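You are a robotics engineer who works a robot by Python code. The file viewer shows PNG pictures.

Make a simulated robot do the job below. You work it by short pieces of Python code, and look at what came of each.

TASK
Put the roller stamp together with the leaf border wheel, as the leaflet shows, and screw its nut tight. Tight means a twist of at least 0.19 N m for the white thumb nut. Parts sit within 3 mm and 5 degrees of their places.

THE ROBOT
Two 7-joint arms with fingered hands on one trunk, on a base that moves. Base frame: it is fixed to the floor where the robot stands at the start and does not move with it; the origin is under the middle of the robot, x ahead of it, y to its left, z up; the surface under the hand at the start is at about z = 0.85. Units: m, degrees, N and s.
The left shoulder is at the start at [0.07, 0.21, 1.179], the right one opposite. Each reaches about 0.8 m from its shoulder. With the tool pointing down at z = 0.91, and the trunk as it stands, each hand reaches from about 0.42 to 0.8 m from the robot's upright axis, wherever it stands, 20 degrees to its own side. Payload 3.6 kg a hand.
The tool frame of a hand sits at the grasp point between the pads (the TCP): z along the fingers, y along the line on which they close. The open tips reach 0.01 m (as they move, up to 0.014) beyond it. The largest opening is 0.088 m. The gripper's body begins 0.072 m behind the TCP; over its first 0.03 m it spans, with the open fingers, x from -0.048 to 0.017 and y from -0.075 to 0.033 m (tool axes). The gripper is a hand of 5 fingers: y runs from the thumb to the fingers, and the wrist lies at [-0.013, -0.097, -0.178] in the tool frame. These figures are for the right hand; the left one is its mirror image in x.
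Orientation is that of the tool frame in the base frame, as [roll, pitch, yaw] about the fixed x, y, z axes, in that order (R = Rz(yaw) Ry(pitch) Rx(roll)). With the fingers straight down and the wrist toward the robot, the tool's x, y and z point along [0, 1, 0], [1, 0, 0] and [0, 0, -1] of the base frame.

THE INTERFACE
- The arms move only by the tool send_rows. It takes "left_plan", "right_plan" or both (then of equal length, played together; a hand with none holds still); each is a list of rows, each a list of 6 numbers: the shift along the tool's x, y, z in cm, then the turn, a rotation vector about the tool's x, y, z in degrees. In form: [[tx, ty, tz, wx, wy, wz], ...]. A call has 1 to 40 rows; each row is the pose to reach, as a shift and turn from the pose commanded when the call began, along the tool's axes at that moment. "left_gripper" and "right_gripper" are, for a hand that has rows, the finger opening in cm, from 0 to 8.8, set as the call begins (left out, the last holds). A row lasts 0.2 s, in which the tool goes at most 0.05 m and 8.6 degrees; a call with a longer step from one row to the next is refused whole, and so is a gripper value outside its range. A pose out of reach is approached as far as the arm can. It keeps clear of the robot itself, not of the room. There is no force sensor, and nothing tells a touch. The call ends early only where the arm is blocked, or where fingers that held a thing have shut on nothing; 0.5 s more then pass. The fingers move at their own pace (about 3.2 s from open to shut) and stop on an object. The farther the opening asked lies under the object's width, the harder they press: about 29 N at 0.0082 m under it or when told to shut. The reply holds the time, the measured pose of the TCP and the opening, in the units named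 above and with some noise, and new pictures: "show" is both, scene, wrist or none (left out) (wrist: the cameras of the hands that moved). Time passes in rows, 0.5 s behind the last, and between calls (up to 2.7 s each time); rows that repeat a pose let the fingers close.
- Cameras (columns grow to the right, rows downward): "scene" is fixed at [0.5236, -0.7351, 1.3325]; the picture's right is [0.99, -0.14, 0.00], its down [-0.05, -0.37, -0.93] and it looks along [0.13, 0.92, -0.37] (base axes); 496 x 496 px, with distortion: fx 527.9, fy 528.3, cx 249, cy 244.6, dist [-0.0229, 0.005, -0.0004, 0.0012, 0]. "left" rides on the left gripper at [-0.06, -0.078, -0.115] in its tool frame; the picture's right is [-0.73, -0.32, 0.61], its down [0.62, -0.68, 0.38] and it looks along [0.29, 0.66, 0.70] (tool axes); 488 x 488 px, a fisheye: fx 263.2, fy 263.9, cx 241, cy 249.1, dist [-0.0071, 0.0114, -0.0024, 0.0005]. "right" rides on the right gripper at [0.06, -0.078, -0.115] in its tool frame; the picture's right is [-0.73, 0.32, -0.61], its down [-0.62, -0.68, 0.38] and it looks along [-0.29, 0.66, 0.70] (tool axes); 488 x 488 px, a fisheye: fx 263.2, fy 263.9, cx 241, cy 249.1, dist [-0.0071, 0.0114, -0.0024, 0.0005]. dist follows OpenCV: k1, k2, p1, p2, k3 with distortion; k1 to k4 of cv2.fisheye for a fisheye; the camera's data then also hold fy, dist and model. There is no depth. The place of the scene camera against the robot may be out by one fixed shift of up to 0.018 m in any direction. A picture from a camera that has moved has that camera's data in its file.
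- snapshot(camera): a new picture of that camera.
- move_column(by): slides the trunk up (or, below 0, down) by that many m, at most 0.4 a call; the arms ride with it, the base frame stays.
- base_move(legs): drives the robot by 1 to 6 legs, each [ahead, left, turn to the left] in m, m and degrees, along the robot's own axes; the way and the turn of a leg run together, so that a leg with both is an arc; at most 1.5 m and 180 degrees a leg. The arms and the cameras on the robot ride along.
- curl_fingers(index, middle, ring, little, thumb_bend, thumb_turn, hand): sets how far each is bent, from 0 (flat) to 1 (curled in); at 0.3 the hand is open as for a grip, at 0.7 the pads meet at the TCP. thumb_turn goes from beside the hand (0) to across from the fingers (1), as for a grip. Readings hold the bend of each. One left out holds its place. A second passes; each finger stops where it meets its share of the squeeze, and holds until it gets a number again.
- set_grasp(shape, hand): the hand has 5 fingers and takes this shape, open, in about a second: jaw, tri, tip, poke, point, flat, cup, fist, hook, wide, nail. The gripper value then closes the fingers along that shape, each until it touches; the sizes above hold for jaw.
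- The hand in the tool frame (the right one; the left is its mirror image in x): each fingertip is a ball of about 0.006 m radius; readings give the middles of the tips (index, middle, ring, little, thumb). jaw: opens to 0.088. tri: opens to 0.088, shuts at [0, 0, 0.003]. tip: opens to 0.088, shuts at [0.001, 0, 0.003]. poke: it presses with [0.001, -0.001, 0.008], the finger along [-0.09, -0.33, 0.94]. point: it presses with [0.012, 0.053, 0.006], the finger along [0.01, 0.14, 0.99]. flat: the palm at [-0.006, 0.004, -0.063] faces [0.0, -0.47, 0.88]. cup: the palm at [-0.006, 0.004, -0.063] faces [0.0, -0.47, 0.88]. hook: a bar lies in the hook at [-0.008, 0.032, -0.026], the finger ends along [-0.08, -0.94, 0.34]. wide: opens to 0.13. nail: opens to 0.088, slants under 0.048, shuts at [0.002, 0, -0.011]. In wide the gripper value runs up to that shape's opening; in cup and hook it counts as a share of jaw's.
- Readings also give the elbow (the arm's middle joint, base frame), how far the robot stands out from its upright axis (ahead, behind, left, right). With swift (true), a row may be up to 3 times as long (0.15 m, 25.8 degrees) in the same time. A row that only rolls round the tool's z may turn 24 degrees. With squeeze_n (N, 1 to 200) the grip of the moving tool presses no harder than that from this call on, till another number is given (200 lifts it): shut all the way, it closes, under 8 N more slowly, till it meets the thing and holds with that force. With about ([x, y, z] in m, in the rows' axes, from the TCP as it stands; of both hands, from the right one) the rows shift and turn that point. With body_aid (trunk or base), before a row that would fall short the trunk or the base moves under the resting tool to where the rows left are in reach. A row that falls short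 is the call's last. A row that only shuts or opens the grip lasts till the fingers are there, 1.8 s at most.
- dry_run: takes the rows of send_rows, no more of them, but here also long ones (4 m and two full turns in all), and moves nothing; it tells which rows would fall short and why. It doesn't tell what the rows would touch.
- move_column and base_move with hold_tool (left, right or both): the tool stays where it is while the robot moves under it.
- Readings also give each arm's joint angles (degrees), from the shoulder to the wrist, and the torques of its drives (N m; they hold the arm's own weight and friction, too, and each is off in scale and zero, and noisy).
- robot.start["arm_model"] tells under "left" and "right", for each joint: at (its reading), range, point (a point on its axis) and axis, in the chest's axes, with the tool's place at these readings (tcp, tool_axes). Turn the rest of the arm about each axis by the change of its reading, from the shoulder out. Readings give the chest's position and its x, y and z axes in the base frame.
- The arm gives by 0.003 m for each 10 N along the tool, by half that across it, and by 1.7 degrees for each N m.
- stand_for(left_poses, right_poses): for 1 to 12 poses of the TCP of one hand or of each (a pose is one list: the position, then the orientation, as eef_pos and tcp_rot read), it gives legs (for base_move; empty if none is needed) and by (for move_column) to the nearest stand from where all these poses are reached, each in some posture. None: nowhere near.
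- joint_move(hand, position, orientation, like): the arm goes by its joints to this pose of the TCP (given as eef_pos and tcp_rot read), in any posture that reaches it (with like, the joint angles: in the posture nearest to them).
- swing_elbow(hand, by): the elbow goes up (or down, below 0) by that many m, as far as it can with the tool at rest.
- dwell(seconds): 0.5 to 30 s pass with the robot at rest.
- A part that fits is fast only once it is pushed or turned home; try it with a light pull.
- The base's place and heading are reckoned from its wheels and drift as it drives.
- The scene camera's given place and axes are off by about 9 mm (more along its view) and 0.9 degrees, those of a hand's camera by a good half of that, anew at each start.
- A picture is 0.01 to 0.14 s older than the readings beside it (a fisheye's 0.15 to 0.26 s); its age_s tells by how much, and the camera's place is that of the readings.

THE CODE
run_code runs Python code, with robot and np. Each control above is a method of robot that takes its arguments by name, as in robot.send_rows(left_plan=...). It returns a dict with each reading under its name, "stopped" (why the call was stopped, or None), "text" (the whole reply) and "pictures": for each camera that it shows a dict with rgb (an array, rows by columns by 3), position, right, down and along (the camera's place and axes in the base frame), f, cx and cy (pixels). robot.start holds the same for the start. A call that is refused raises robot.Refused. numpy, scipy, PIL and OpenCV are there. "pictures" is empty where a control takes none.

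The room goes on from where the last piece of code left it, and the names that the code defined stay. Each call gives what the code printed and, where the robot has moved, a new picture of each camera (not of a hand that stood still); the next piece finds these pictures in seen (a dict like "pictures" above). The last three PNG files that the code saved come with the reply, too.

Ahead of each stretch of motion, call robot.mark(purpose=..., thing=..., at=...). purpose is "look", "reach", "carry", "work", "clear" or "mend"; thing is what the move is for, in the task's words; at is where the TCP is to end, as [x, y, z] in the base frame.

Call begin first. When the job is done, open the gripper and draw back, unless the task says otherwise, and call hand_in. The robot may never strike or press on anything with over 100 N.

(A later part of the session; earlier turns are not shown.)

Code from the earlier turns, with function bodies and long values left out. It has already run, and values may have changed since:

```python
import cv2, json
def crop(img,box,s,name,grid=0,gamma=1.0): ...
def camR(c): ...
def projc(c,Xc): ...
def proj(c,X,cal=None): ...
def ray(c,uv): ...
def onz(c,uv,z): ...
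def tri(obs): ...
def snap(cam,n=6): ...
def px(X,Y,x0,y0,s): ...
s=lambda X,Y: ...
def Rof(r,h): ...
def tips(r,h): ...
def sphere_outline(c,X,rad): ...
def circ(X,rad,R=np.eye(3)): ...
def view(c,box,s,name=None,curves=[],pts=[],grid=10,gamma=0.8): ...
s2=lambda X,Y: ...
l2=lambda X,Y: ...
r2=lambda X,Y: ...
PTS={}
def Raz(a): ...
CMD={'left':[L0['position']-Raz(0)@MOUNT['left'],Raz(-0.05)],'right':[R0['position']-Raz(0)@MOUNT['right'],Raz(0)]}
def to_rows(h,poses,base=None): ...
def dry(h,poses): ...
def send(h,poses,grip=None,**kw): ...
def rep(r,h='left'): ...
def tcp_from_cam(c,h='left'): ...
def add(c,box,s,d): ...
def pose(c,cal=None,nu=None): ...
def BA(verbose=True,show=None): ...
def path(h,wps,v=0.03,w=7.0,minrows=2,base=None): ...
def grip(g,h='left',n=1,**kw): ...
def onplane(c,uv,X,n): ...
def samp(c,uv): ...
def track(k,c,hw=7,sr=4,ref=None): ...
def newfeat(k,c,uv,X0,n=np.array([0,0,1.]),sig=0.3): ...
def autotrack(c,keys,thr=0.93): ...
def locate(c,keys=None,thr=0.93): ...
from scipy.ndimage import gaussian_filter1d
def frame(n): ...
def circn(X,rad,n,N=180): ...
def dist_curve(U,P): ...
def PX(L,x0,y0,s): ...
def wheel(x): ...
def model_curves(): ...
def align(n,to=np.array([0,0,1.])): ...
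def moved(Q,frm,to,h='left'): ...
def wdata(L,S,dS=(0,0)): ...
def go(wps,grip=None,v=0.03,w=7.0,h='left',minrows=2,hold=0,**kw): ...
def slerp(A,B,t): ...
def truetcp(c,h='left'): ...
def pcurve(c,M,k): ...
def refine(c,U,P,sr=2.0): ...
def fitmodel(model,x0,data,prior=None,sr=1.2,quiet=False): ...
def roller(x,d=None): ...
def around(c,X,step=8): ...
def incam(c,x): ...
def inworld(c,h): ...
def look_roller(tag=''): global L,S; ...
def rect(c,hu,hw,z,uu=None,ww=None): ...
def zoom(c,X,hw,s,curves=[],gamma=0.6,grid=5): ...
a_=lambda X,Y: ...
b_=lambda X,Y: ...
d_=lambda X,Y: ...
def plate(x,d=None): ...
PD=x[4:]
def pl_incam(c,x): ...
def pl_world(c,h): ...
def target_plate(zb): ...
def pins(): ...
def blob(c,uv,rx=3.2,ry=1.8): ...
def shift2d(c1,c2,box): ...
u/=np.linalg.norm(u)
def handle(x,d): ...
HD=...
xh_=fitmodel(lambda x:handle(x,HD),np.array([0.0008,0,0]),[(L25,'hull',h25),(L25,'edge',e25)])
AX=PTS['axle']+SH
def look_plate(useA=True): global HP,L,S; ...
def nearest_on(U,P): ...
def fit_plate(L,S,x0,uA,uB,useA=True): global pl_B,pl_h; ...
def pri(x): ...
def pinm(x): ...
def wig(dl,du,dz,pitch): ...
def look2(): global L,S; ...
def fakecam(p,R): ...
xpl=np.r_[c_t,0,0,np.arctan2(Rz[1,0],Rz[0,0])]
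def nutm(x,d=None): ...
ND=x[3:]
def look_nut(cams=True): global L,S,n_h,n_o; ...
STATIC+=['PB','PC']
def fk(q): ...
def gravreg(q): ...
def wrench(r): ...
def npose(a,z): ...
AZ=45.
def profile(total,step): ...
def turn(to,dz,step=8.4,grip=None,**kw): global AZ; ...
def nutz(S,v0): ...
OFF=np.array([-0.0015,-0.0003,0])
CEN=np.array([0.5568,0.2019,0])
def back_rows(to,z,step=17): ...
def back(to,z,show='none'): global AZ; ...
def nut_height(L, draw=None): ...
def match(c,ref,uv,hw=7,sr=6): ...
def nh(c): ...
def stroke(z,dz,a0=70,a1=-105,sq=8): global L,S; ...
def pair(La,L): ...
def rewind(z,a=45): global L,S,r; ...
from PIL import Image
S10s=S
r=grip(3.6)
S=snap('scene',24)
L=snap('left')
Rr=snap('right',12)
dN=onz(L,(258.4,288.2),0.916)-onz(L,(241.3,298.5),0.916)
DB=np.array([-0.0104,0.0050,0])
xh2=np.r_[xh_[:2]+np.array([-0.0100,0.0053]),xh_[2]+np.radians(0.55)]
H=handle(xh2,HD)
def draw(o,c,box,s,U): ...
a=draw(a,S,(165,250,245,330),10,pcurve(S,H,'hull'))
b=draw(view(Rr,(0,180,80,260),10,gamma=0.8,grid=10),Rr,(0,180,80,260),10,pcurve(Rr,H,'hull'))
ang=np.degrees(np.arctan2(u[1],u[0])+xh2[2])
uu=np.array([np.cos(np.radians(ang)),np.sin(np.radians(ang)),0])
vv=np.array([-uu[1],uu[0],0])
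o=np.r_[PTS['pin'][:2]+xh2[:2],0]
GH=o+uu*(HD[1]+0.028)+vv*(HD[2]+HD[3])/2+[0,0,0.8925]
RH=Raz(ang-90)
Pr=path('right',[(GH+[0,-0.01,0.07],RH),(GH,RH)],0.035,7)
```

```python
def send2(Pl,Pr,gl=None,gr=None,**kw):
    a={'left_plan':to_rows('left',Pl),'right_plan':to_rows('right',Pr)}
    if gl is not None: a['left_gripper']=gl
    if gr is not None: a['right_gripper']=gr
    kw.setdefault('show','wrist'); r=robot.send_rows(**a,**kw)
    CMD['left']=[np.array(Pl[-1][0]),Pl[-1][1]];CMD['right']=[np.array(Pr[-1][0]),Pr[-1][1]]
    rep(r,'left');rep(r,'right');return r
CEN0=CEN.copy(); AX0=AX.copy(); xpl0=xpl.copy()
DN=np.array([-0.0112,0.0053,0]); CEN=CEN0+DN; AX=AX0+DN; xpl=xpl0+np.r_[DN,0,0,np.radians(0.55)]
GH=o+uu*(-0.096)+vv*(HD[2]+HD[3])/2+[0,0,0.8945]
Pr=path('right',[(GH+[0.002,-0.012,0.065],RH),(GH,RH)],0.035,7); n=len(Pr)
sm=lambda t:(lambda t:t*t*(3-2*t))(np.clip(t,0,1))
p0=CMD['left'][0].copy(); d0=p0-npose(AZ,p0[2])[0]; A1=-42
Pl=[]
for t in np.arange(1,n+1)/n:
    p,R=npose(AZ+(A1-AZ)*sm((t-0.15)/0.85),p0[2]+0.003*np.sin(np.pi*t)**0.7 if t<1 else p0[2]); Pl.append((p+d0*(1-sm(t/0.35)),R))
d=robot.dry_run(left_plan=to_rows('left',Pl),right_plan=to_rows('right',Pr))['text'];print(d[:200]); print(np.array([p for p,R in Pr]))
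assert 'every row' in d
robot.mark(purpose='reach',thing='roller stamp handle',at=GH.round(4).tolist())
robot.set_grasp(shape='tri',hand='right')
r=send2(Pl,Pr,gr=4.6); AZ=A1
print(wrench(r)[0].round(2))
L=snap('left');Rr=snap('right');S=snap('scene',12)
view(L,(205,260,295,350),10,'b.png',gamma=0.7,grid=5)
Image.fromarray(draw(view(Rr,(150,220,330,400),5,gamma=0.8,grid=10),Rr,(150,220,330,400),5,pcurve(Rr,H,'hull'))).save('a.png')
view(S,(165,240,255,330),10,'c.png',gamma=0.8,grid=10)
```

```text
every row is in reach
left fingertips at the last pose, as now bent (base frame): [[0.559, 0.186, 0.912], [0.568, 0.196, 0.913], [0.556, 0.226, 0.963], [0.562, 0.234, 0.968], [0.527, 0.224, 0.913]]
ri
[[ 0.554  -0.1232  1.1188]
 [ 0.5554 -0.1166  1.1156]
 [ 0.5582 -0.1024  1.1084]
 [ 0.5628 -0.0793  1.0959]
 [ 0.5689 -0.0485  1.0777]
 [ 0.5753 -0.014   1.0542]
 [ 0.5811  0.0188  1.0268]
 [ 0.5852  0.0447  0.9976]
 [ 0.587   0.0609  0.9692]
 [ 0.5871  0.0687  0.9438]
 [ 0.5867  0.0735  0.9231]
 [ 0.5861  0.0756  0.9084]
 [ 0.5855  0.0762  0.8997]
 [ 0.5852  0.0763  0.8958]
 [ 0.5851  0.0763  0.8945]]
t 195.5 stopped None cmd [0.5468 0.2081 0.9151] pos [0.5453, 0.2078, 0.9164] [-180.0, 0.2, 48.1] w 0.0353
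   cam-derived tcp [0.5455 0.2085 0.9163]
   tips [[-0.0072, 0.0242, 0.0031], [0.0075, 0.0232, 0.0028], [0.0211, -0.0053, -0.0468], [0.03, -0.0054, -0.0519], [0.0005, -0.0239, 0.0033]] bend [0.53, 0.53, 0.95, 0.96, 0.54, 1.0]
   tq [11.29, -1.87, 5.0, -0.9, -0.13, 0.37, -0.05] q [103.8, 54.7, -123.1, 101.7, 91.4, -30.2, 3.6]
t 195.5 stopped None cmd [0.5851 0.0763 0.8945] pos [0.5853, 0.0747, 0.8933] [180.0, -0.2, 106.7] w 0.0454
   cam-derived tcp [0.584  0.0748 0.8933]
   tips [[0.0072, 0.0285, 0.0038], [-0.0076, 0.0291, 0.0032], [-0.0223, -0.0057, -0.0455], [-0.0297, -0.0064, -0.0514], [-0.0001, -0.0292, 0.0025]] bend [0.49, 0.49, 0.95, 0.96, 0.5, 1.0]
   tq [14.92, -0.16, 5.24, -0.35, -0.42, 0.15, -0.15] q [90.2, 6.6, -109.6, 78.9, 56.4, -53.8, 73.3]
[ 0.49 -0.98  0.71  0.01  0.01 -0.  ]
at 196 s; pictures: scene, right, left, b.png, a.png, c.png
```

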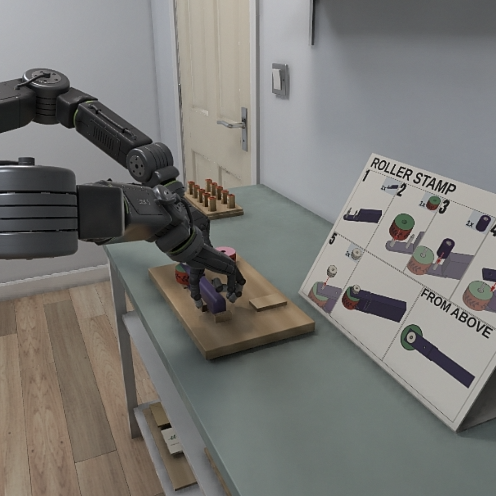

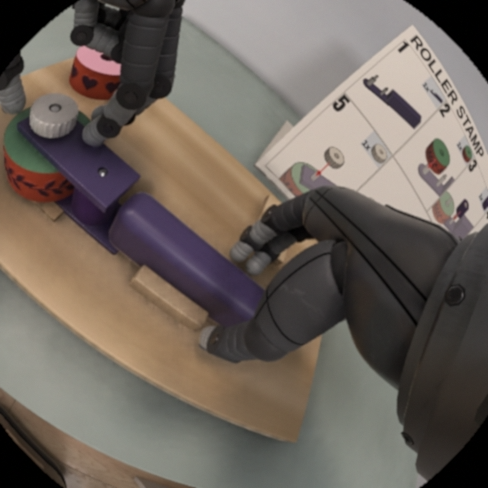

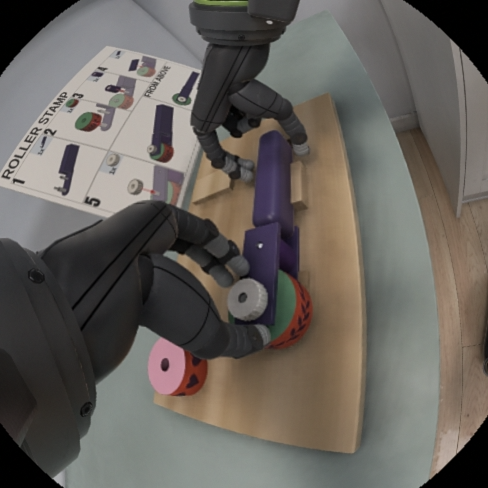

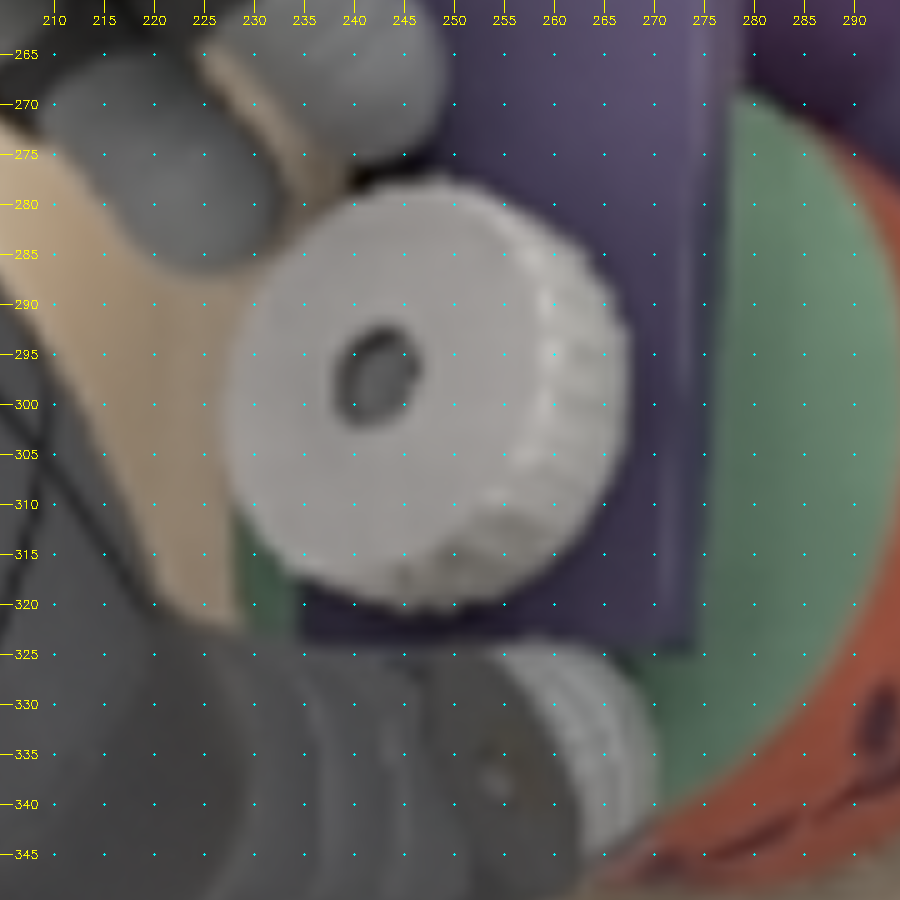

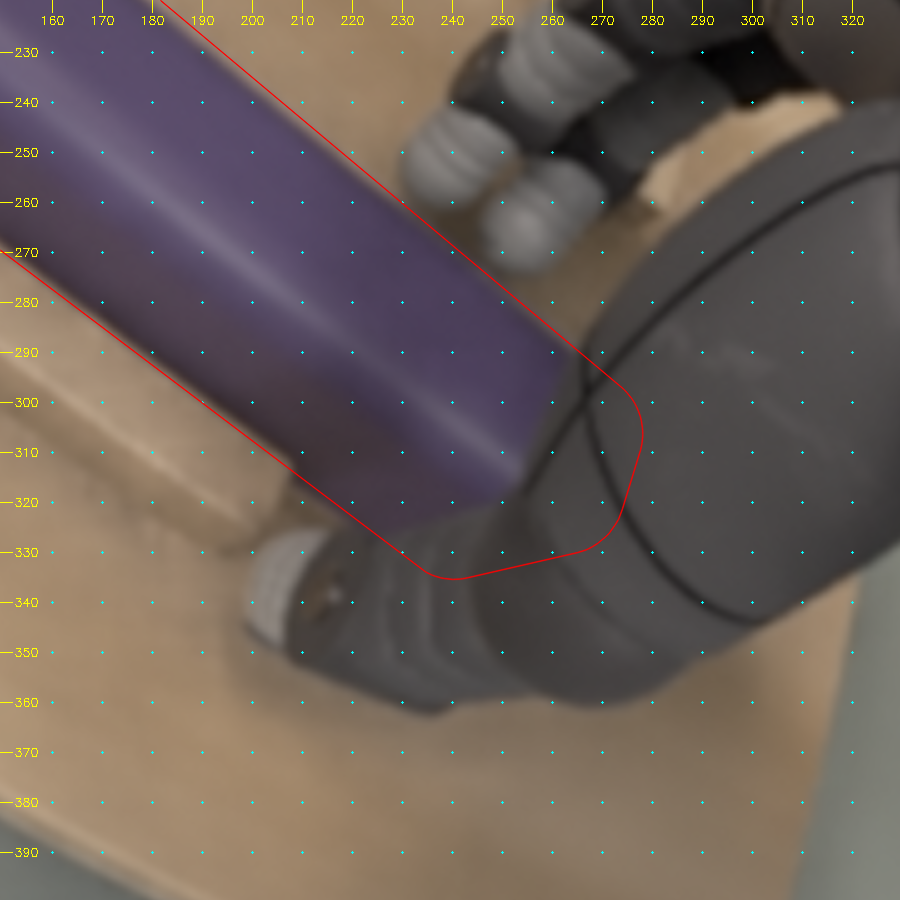

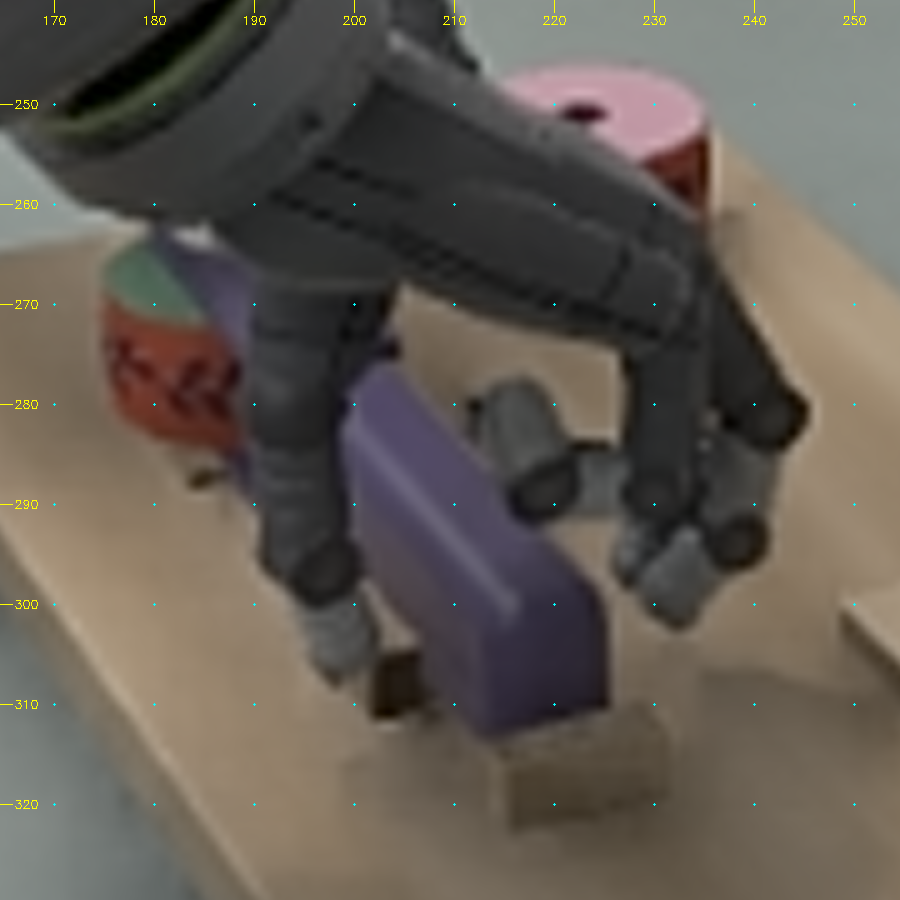

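```python
robot.mark(purpose='work',thing='roller stamp handle',at=GH.round(4).tolist())
R_a=Rr; L_a=L
r=grip(0,h='right',squeeze_n=15)
L=snap('left');Rr=snap('right',16);S=snap('scene',12)
print(match(L,L_a,(242.3,297.3)),match(L,L_a,(260,245)),match(L,L_a,(352,450)))
Mp=plate(xpl);M=nutm(np.r_[AX+[0,0,0.0013],0,0])
view(Rr,(0,60,140,200),7,'a.png',gamma=0.7,grid=10)
view(L,(205,110,325,230),8,'b.png',gamma=0.7,grid=10)
view(S,(165,240,255,330),10,'c.png',gamma=0.8,grid=10)
```

```text
t 197.6 stopped None cmd [0.5851 0.0763 0.8945] pos [0.5866, 0.0762, 0.8932] [179.8, -0.2, 106.5] w 0.0197
   cam-derived tcp [0.5844 0.0752 0.8936]
   tips [[0.0066, 0.0201, 0.0043], [-0.0071, 0.0146, 0.0024], [-0.0222, -0.0062, -0.0517], [-0.0301, -0.0074, -0.0561], [0.0005, -0.0168, 0.0014]] bend [0.57, 0.62, 0.99, 1.0, 0.61, 1.0]
   tq [13.62, -0.46, 4.43, 0.39, -0.03, 0.08, -0.22] q [90.3, 6.6, -109.6, 79.0, 56.3, -53.8, 73.5]
(array([241.3 , 296.55]), np.float32(0.982699)) (array([259.25, 244.75]), np.float32(0.9842116)) (array([352.5 , 449.75]), np.float32(0.9942499))
at 198 s; pictures: scene, right, a.png, b.png, c.png
```

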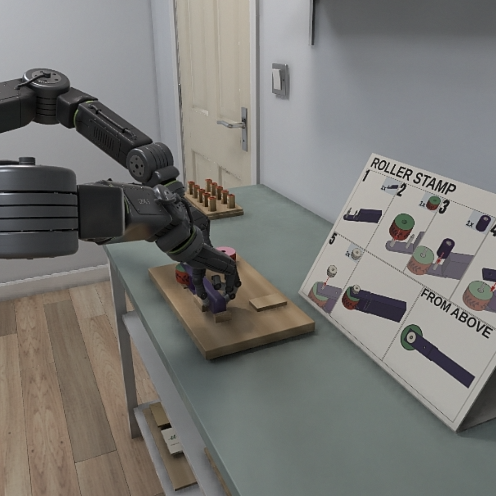

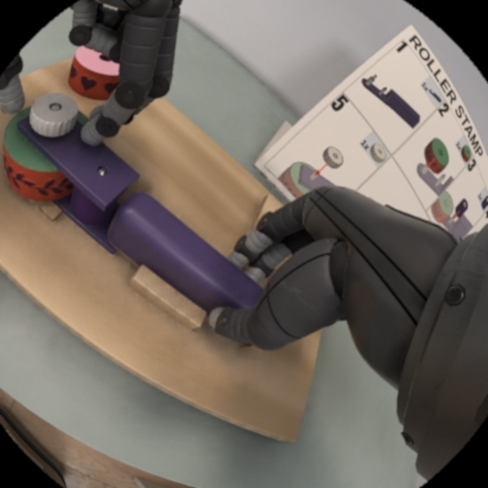

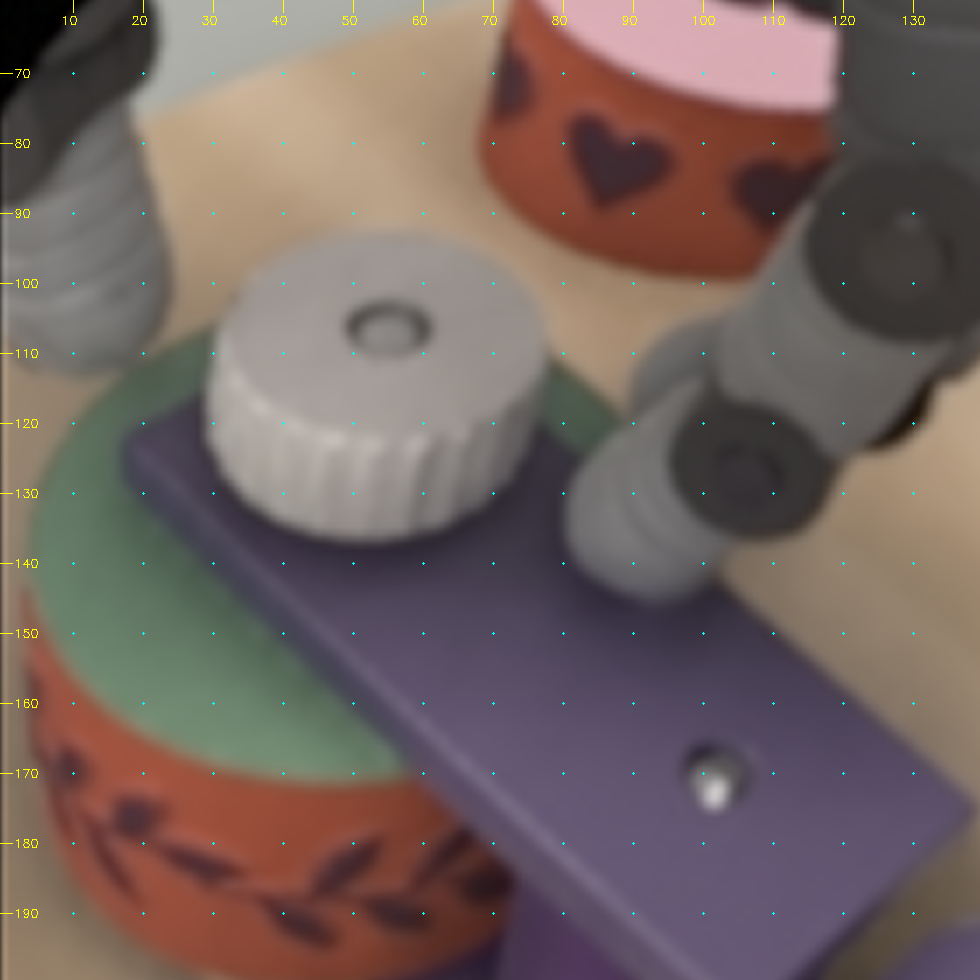

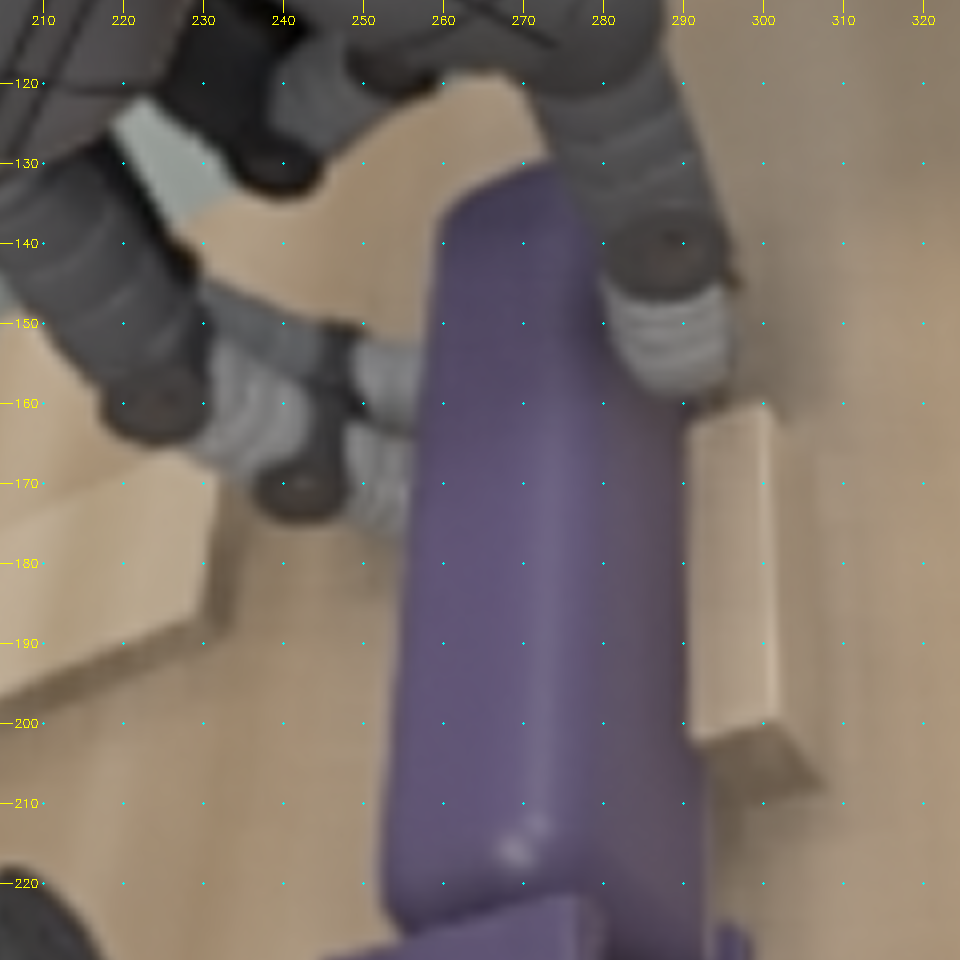

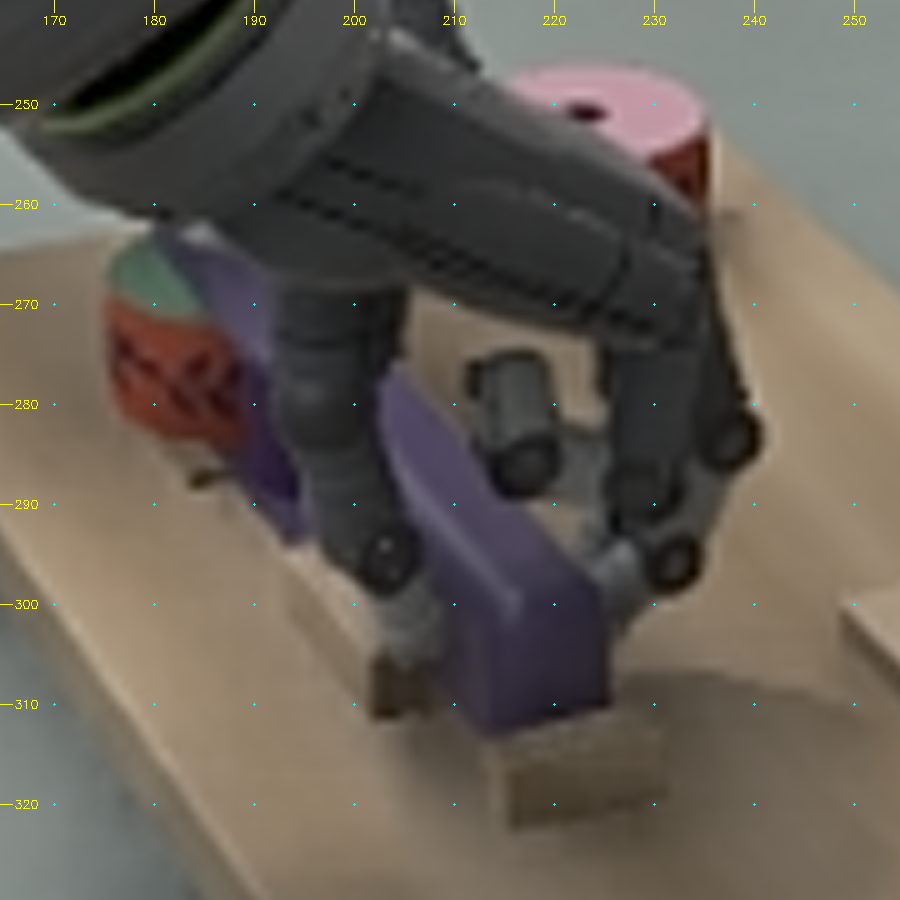

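```python
lf=[k for k in STATIC if k[:2]=='lf']+['junc','lgreen','lnut','cross']
for c in (L,Rr):
    try: locate(c,lf,0.88)
    except Exception as e: print('loc',e)
def tri2(ca,ua,cb,ub):
    t1,v1=ray(ca,ua);t2,v2=ray(cb,ub); s_=np.linalg.lstsq(np.c_[v1,-v2],t2-t1,rcond=None)[0]; a=t1+s_[0]*v1;b=t2+s_[1]*v2; return (a+b)/2,np.linalg.norm(a-b)
print('nut top',tri2(L,(241.3,296.6),Rr,(55,106.5)),'hole B',tri2(L,(259.5,244.8),Rr,(101.8,170.5)))
Mp=plate(xpl);M=nutm(np.r_[AX+[0,0,0.0013],0,0]);cur=[M[k] for k in ['top','hole','bot']]+[Mp[k] for k in ['top','B']]
p,R=truetcp(L);T=p+np.array(r['left_fingertips'])@R.T;print(p,T[[0,1,4]])
view(Rr,(0,60,150,210),6,'a.png',cur,pts=list(T[[0,1,4]]),gamma=0.7,grid=10)
view(L,(200,215,330,345),7,'b.png',cur,pts=list(T[[0,1,4]]),gamma=0.7,grid=10)
```

```text
located 23 ['lgreen', 'lnut', 'cross'] [-0.1  0.  -0.3] [-0.05  0.04  0.01] rms 0.05
located 16 ['lgreen', 'cross'] [ 0.  -0.7  0.3] [ 0.11  0.01 -0.13] rms 0.09
nut top (array([0.5462, 0.2066, 0.9162]), np.float64(0.0007035105914008486)) hole B (array([0.5572, 0.1678, 0.9034]), np.float64(0.0013024457811424515))
[0.5452 0.2086 0.9157] [[0.5582 0.1868 0.9127]
 [0.5675 0.1987 0.9128]
 [0.5278 0.225  0.9124]]
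at 198 s; pictures: a.png, b.png
```

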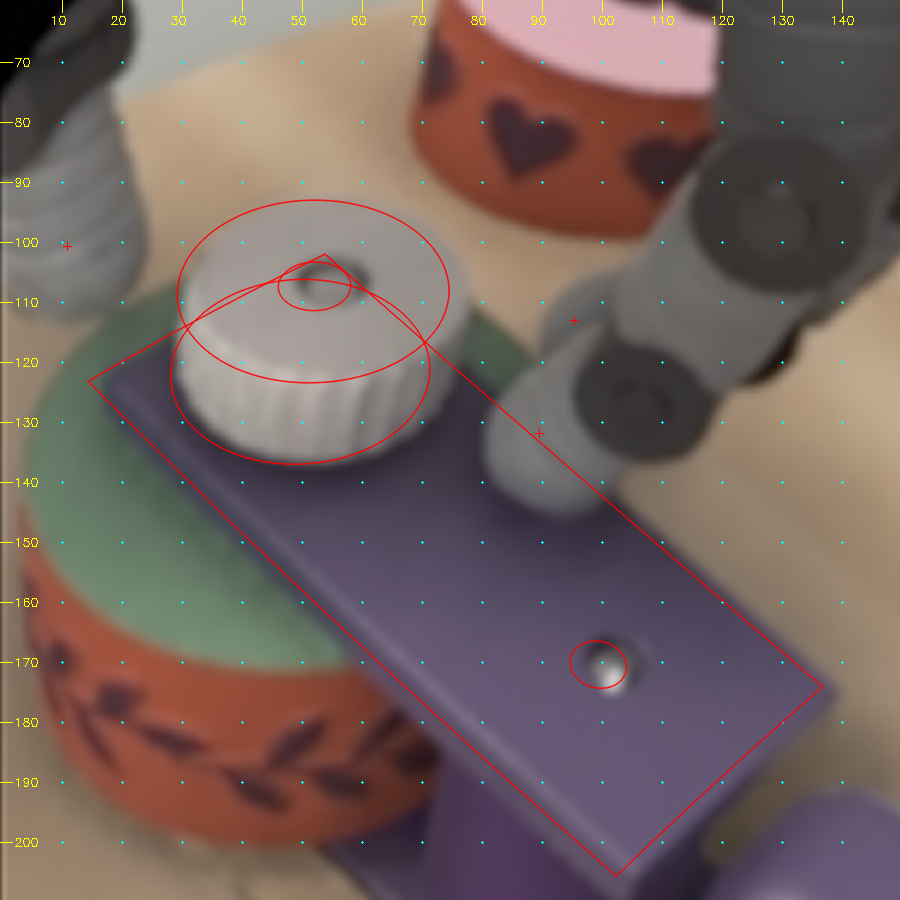

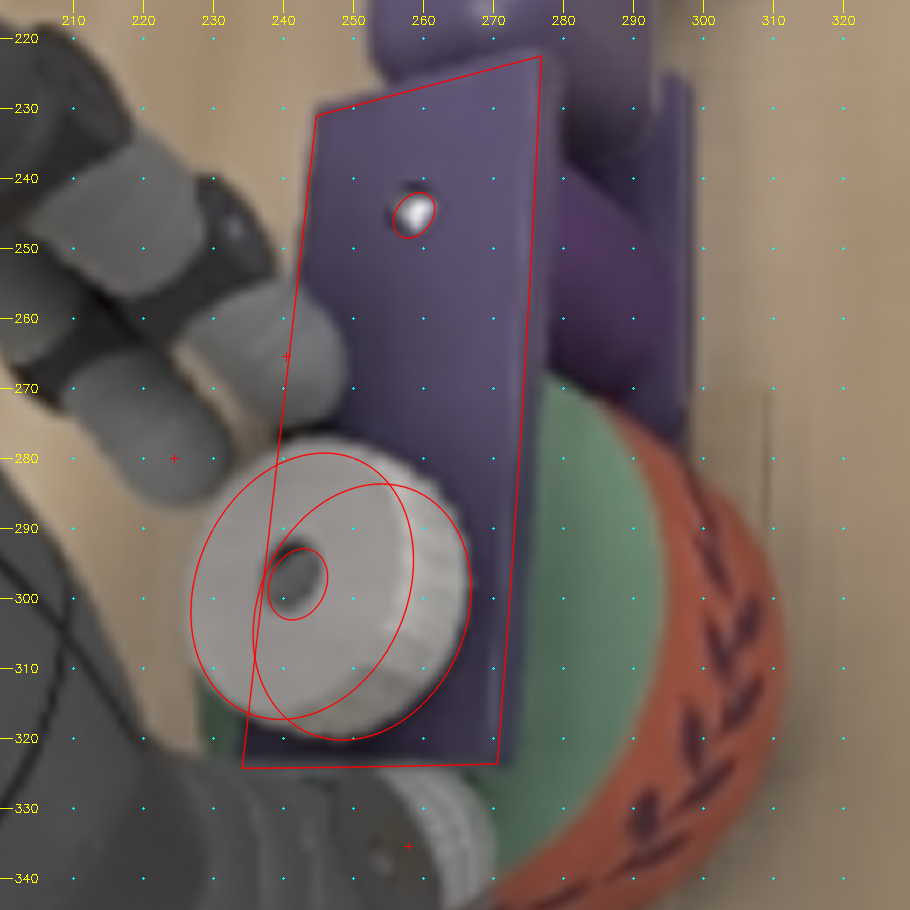

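```python
CEN=CEN+[0.0005,-0.0008,0]
robot.mark(purpose='work',thing='white thumb nut',at=[0.547,0.207,0.915])
R_ref=Rr; NT=onz(Rr,(55,106.6),0.9162); NU=Rr['nu'].copy()
def knurl(c):
    uv,sc=match(c,R_ref,(55,106.6),7,8); d=uv-np.array([55,106.6])
    cam=pose(R_ref)[1]; a0=np.arctan2(*(cam-NT)[1::-1]); A=a0+np.radians(np.arange(-40,41,0.5))
    I=np.mean([samp(c,proj(R_ref,NT+np.c_[0.0118*np.cos(A),0.0118*np.sin(A),-h+0*A])+d).mean(1) for h in (0.002,0.003,0.004,0.005,0.006)],0)
    I=I-gaussian_filter1d(I,12); I*=np.hanning(len(I))
    amp={n:np.sum(I*np.exp(1j*n*(A-a0))) for n in range(16,40)}; nb=max(amp,key=lambda n:abs(amp[n]))
    print('nut px shift',d,round(sc,2),'best n',nb,'phase deg (24)',round(np.degrees(np.angle(amp[24]))/24,2),'amp',round(abs(amp[24]),1))
STEPS=[]
def check(r):
    global L,Rr
    L=snap('left');Rr=snap('right',12);knurl(Rr);w,e=wrench(r);print('wrench',w.round(2),'e',e.round(2),'right tq',r['right_joint torques'],r['right_fingertips'])
    STEPS.append((AZ,r,L,Rr))
    Image.fromarray(np.hstack([view(Rr,(0,60,120,180),6,gamma=0.7,grid=10),view(L,(205,260,295,350),8,gamma=0.7,grid=5)])).save('abc'[len(STEPS)%3]+'.png')
knurl(Rr)
r=send('left',[npose(AZ,0.9151)],0,squeeze_n=22,show='none'); check(r)
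```

```text
nut px shift [0. 0.] 1.0 best n 22 phase deg (24) -1.08 amp 221.3
t 199.5 stopped None cmd [0.5473 0.2073 0.9151] pos [0.548, 0.2078, 0.916] [-180.0, 0.2, 48.1] w 0.0145
   tips [[-0.0082, 0.0143, 0.0027], [0.0081, 0.0103, 0.0019], [0.0214, -0.0057, -0.0518], [0.0289, -0.0063, -0.0566], [0.0009, -0.0156, 0.0021]] bend [0.63, 0.67, 0.99, 1.0, 0.61, 1.0]
   tq [11.64, -3.02, 4.75, 0.14, -0.03, 0.27, -0.01] q [103.8, 54.7, -123.1, 101.7, 91.3, -30.1, 3.7]
nut px shift [-3.25  0.25] 0.96 best n 22 phase deg (24) -0.74 amp 270.0
wrench [ 2.29  0.19  0.37 -0.03  0.    0.03] e [-0.17 -0.58 -0.84  0.93  0.06 -0.33  0.01] right tq [13.66, -1.38, 4.68, 0.73, 0.07, 0.33, -0.19] [[0.008, 0.0201, 0.0035], [-0.0068, 0.0148, 0.0023], [-0.0211, -0.0046, -0.0553], [-0.031, -0.0044, -0.0604], [0.0005, -0.0168, 0.0014]]
at 200 s; pictures: scene, left, b.png
```

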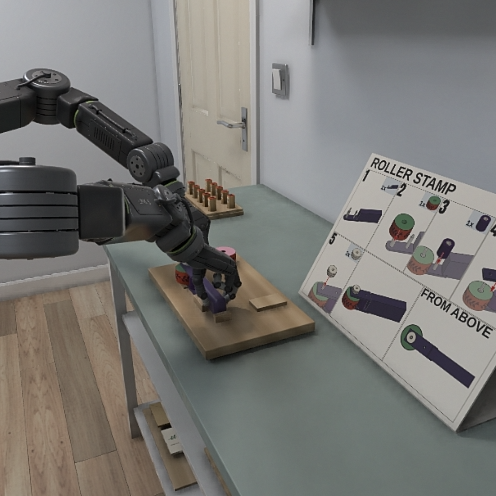

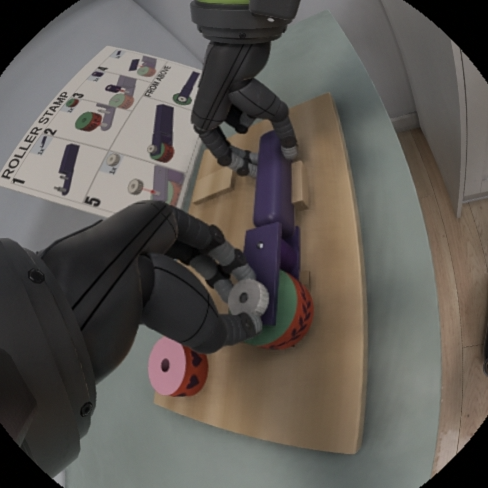

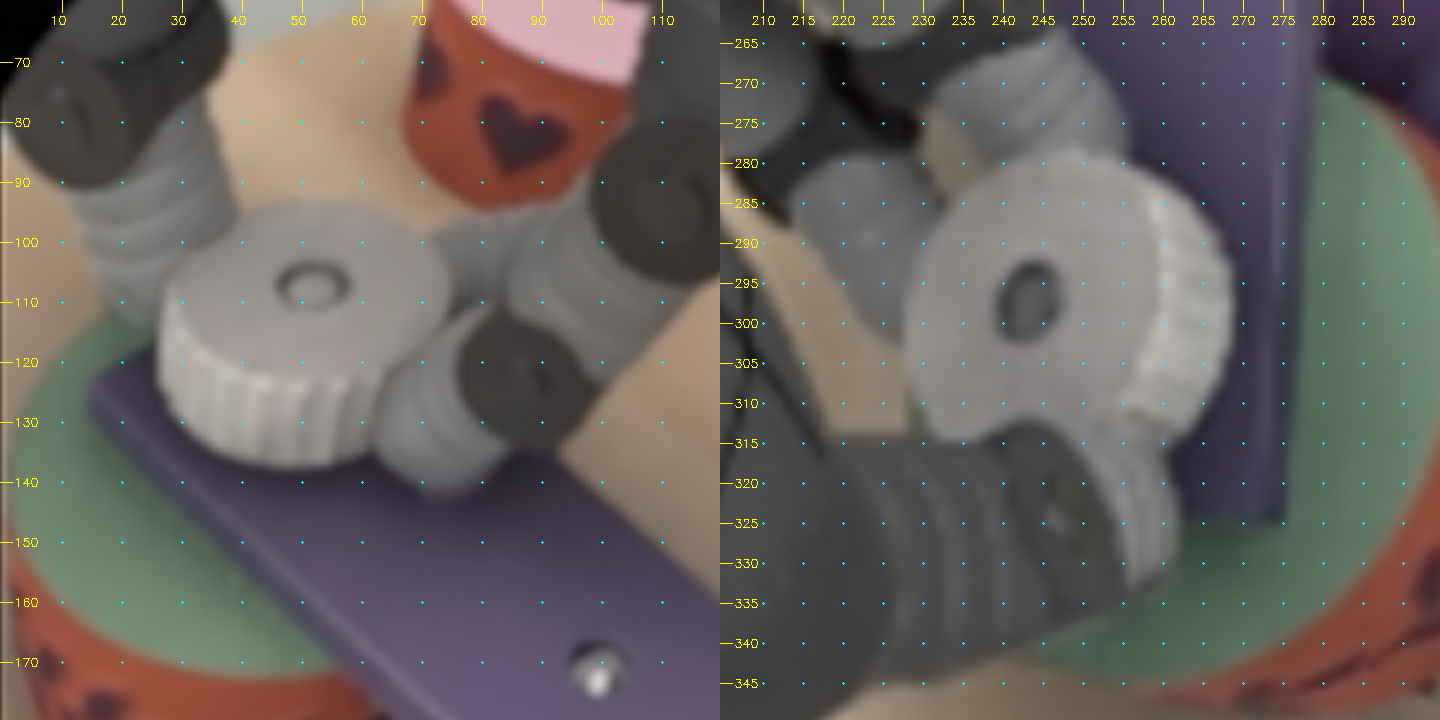

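```python
OFF=np.array([0.0,-0.0003,0])
r=turn(-54,0,step=5,show='none'); check(r)
```

```text
t 201.0 stopped None cmd [0.5463 0.2062 0.9151] pos [0.5449, 0.2073, 0.9158] [180.0, 0.4, 36.2] w 0.0142
   tips [[-0.0075, 0.014, 0.0031], [0.0063, 0.0089, 0.0015], [0.0213, -0.0034, -0.0547], [0.0319, -0.0042, -0.0592], [-0.0018, -0.0161, 0.002]] bend [0.62, 0.68, 1.0, 1.0, 0.6, 1.0]
   tq [11.2, -3.47, 5.97, 1.34, 0.58, 0.36, 0.03] q [98.5, 55.1, -116.0, 96.8, 107.2, -35.1, -22.8]
wrench [ 2.87  3.4  -0.08 -0.   -0.    0.11]
nut px shift [-5.   1.5] 0.95 best n 22 phase deg (24) 0.22 amp 340.9
wrench [ 2.87  3.4  -0.08 -0.   -0.    0.11] e [-0.9  -1.64  0.23  1.98  0.57 -0.2   0.05] right tq [14.19, -1.89, 5.32, 0.34, -0.18, 0.73, -0.15] [[0.0086, 0.0183, 0.0038], [-0.0068, 0.0148, 0.0023], [-0.0211, -0.0046, -0.0553], [-0.031, -0.0044, -0.0604], [0.0005, -0.0168, 0.0014]]
at 201 s; pictures: scene, left, c.png
```

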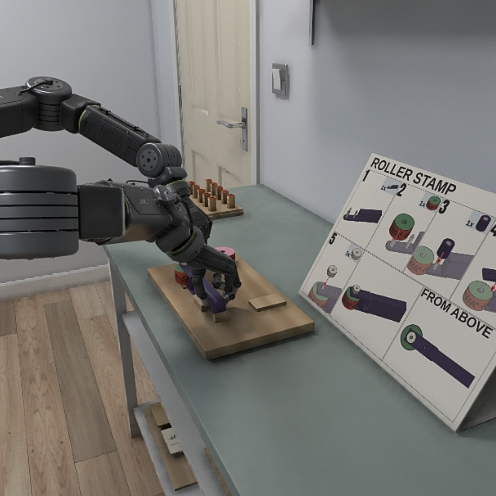

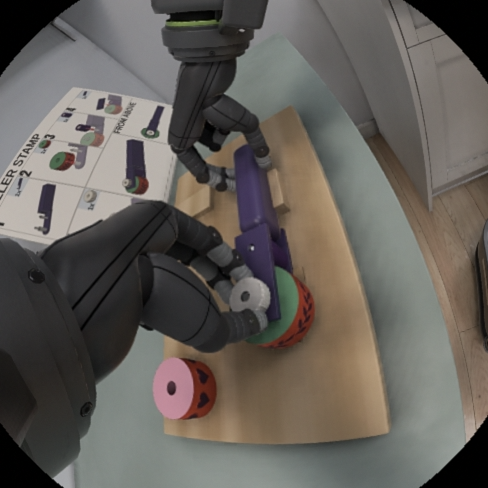

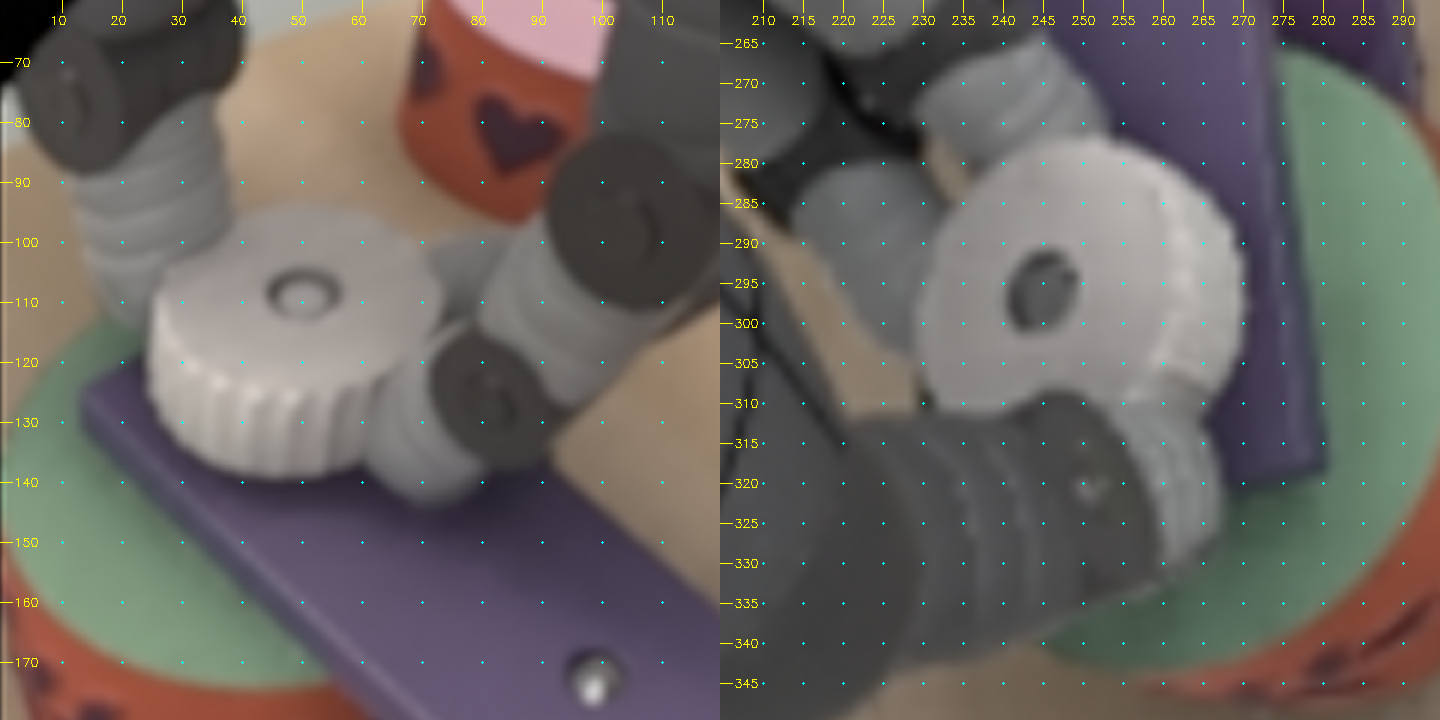

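```python
r=robot.curl_fingers(index=0.68,middle=0.55,hand='left'); rep(r); check(r); print(r['text'][:300])
```

```text
t 201.9 stopped None cmd [0.5463 0.2062 0.9151] pos [0.5433, 0.2076, 0.9186] [179.7, 0.5, 36.2] w 0.0163
   tips [[-0.0056, 0.0181, 0.0042], [0.0046, 0.0246, 0.0008], [0.0213, -0.0034, -0.0547], [0.0319, -0.0042, -0.0592], [0.0001, -0.0131, 0.0016]] bend [0.57, 0.54, 1.0, 1.0, 0.61, 1.0]
   tq [10.52, -4.56, 6.28, 0.72, 0.31, 1.14, -0.03] q [98.4, 55.5, -115.8, 97.1, 107.4, -35.1, -23.0]
nut px shift [-1.    0.25] 0.96 best n 22 phase deg (24) -1.19 amp 331.9
wrench [-2.53  6.13  3.68 -0.   -0.    0.11] e [-1.52 -2.74  0.53  1.34  0.3   0.58 -0.01] right tq [13.88, -3.45, 5.75, 0.88, 0.15, 0.87, -0.16] [[0.0086, 0.0183, 0.0038], [-0.0068, 0.0148, 0.0023], [-0.0211, -0.0046, -0.0553], [-0.031, -0.0044, -0.0604], [0.0005, -0.0168, 0.0014]]
time: 201.9
left_eef_pos: [0.5433, 0.2076, 0.9186]
left_tcp_rot: [179.7, 0.5, 36.2]
left_width: 0.0163
left_shape: fingers
left_bend: [0.57, 0.54, 1.0, 1.0, 0.61, 1.0]
left_fingertips: [[-0.0056, 0.0181, 0.0042], [0.0046, 0.0246, 0.0008], [0.0213, -0.0034, -0.0547], [0.0319, -0.0042, -0.0592], [0.00
at 202 s; pictures: scene, a.png
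```

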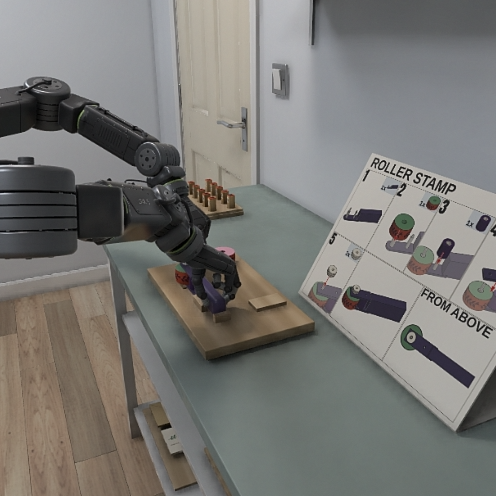

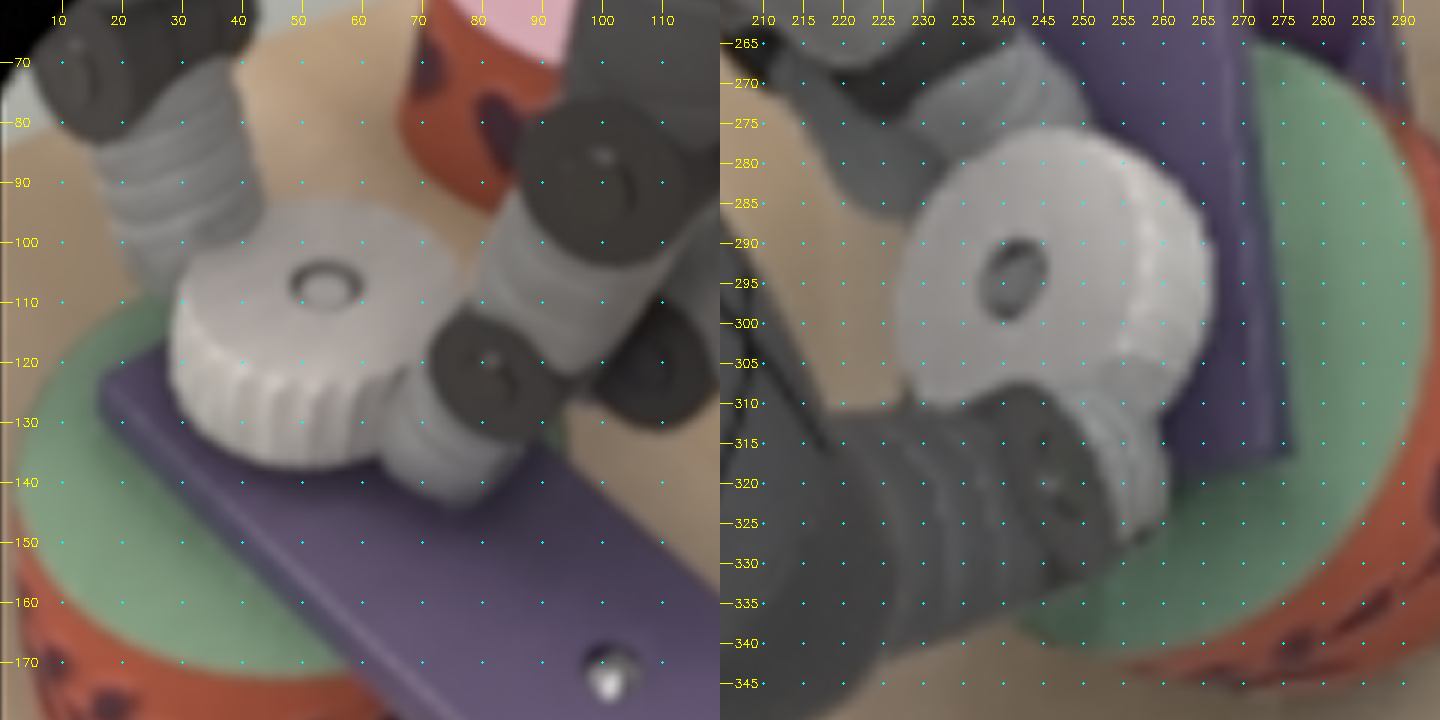

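```python
CEN=np.array([0.5462,0.2066,0]); OFF=np.array([-0.0045,0,0])
p0,R0_=CMD['left']; P_=[(p0+[0,0,0.0005],R0_)]*3+path('left',[npose(-38,0.9151)],0.01,6,3,base=[p0+[0,0,0.0005],R0_])
r=send('left',P_,3.1,squeeze_n=200,show='none'); AZ=-38; check(r); print(r['left_shape'])
print(match(L,L_a,(242.3,297.3)))
np.set_printoptions(linewidth=150); print(fk(r['left_joint angles'])[1].round(3))
```

```text
t 204.6 stopped None cmd [0.549  0.2101 0.9151] pos [0.5475, 0.2094, 0.9167] [179.8, 0.3, 52.0] w 0.0315
   tips [[-0.0048, 0.0238, 0.0043], [0.0056, 0.0211, 0.0008], [0.0213, -0.0034, -0.0547], [0.0319, -0.0042, -0.0592], [-0.0004, -0.0181, 0.0012]] bend [0.54, 0.57, 1.0, 1.0, 0.57, 1.0]
   tq [11.43, -2.45, 4.33, -0.58, -0.29, 0.14, -0.04] q [104.1, 55.0, -123.3, 102.7, 85.9, -30.3, 11.8]
nut px shift [-0.75 -0.75] 0.98 best n 23 phase deg (24) -1.87 amp 240.6
wrench [ 1.14 -1.16  1.28 -0.03  0.   -0.02] e [-0.3   0.03 -1.26  0.2  -0.17 -0.46 -0.02] right tq [14.23, -1.78, 5.27, 1.03, -0.05, 0.66, -0.06] [[0.0086, 0.0183, 0.0038], [-0.0068, 0.0148, 0.0023], [-0.0211, -0.0046, -0.0553], [-0.031, -0.0044, -0.0604], [0.0017, -0.0168, 0.0017]]
tri
(array([246.05, 295.05]), np.float32(0.9889243))
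[[ 0.255  0.002  0.209 -0.311 -0.087  0.11  -0.01 ]
 [-0.     0.398 -0.209 -0.325 -0.09  -0.138 -0.03 ]
 [ 0.475  0.001  0.39  -0.034  0.001  0.098  0.008]
 [ 0.    -0.246 -0.556 -0.23  -0.657 -0.733 -0.477]
 [-1.    -0.001 -0.819  0.316  0.647 -0.669  0.375]
 [-0.001  0.969 -0.142 -0.921  0.386 -0.124  0.795]]
at 205 s; pictures: scene, left, b.png
```

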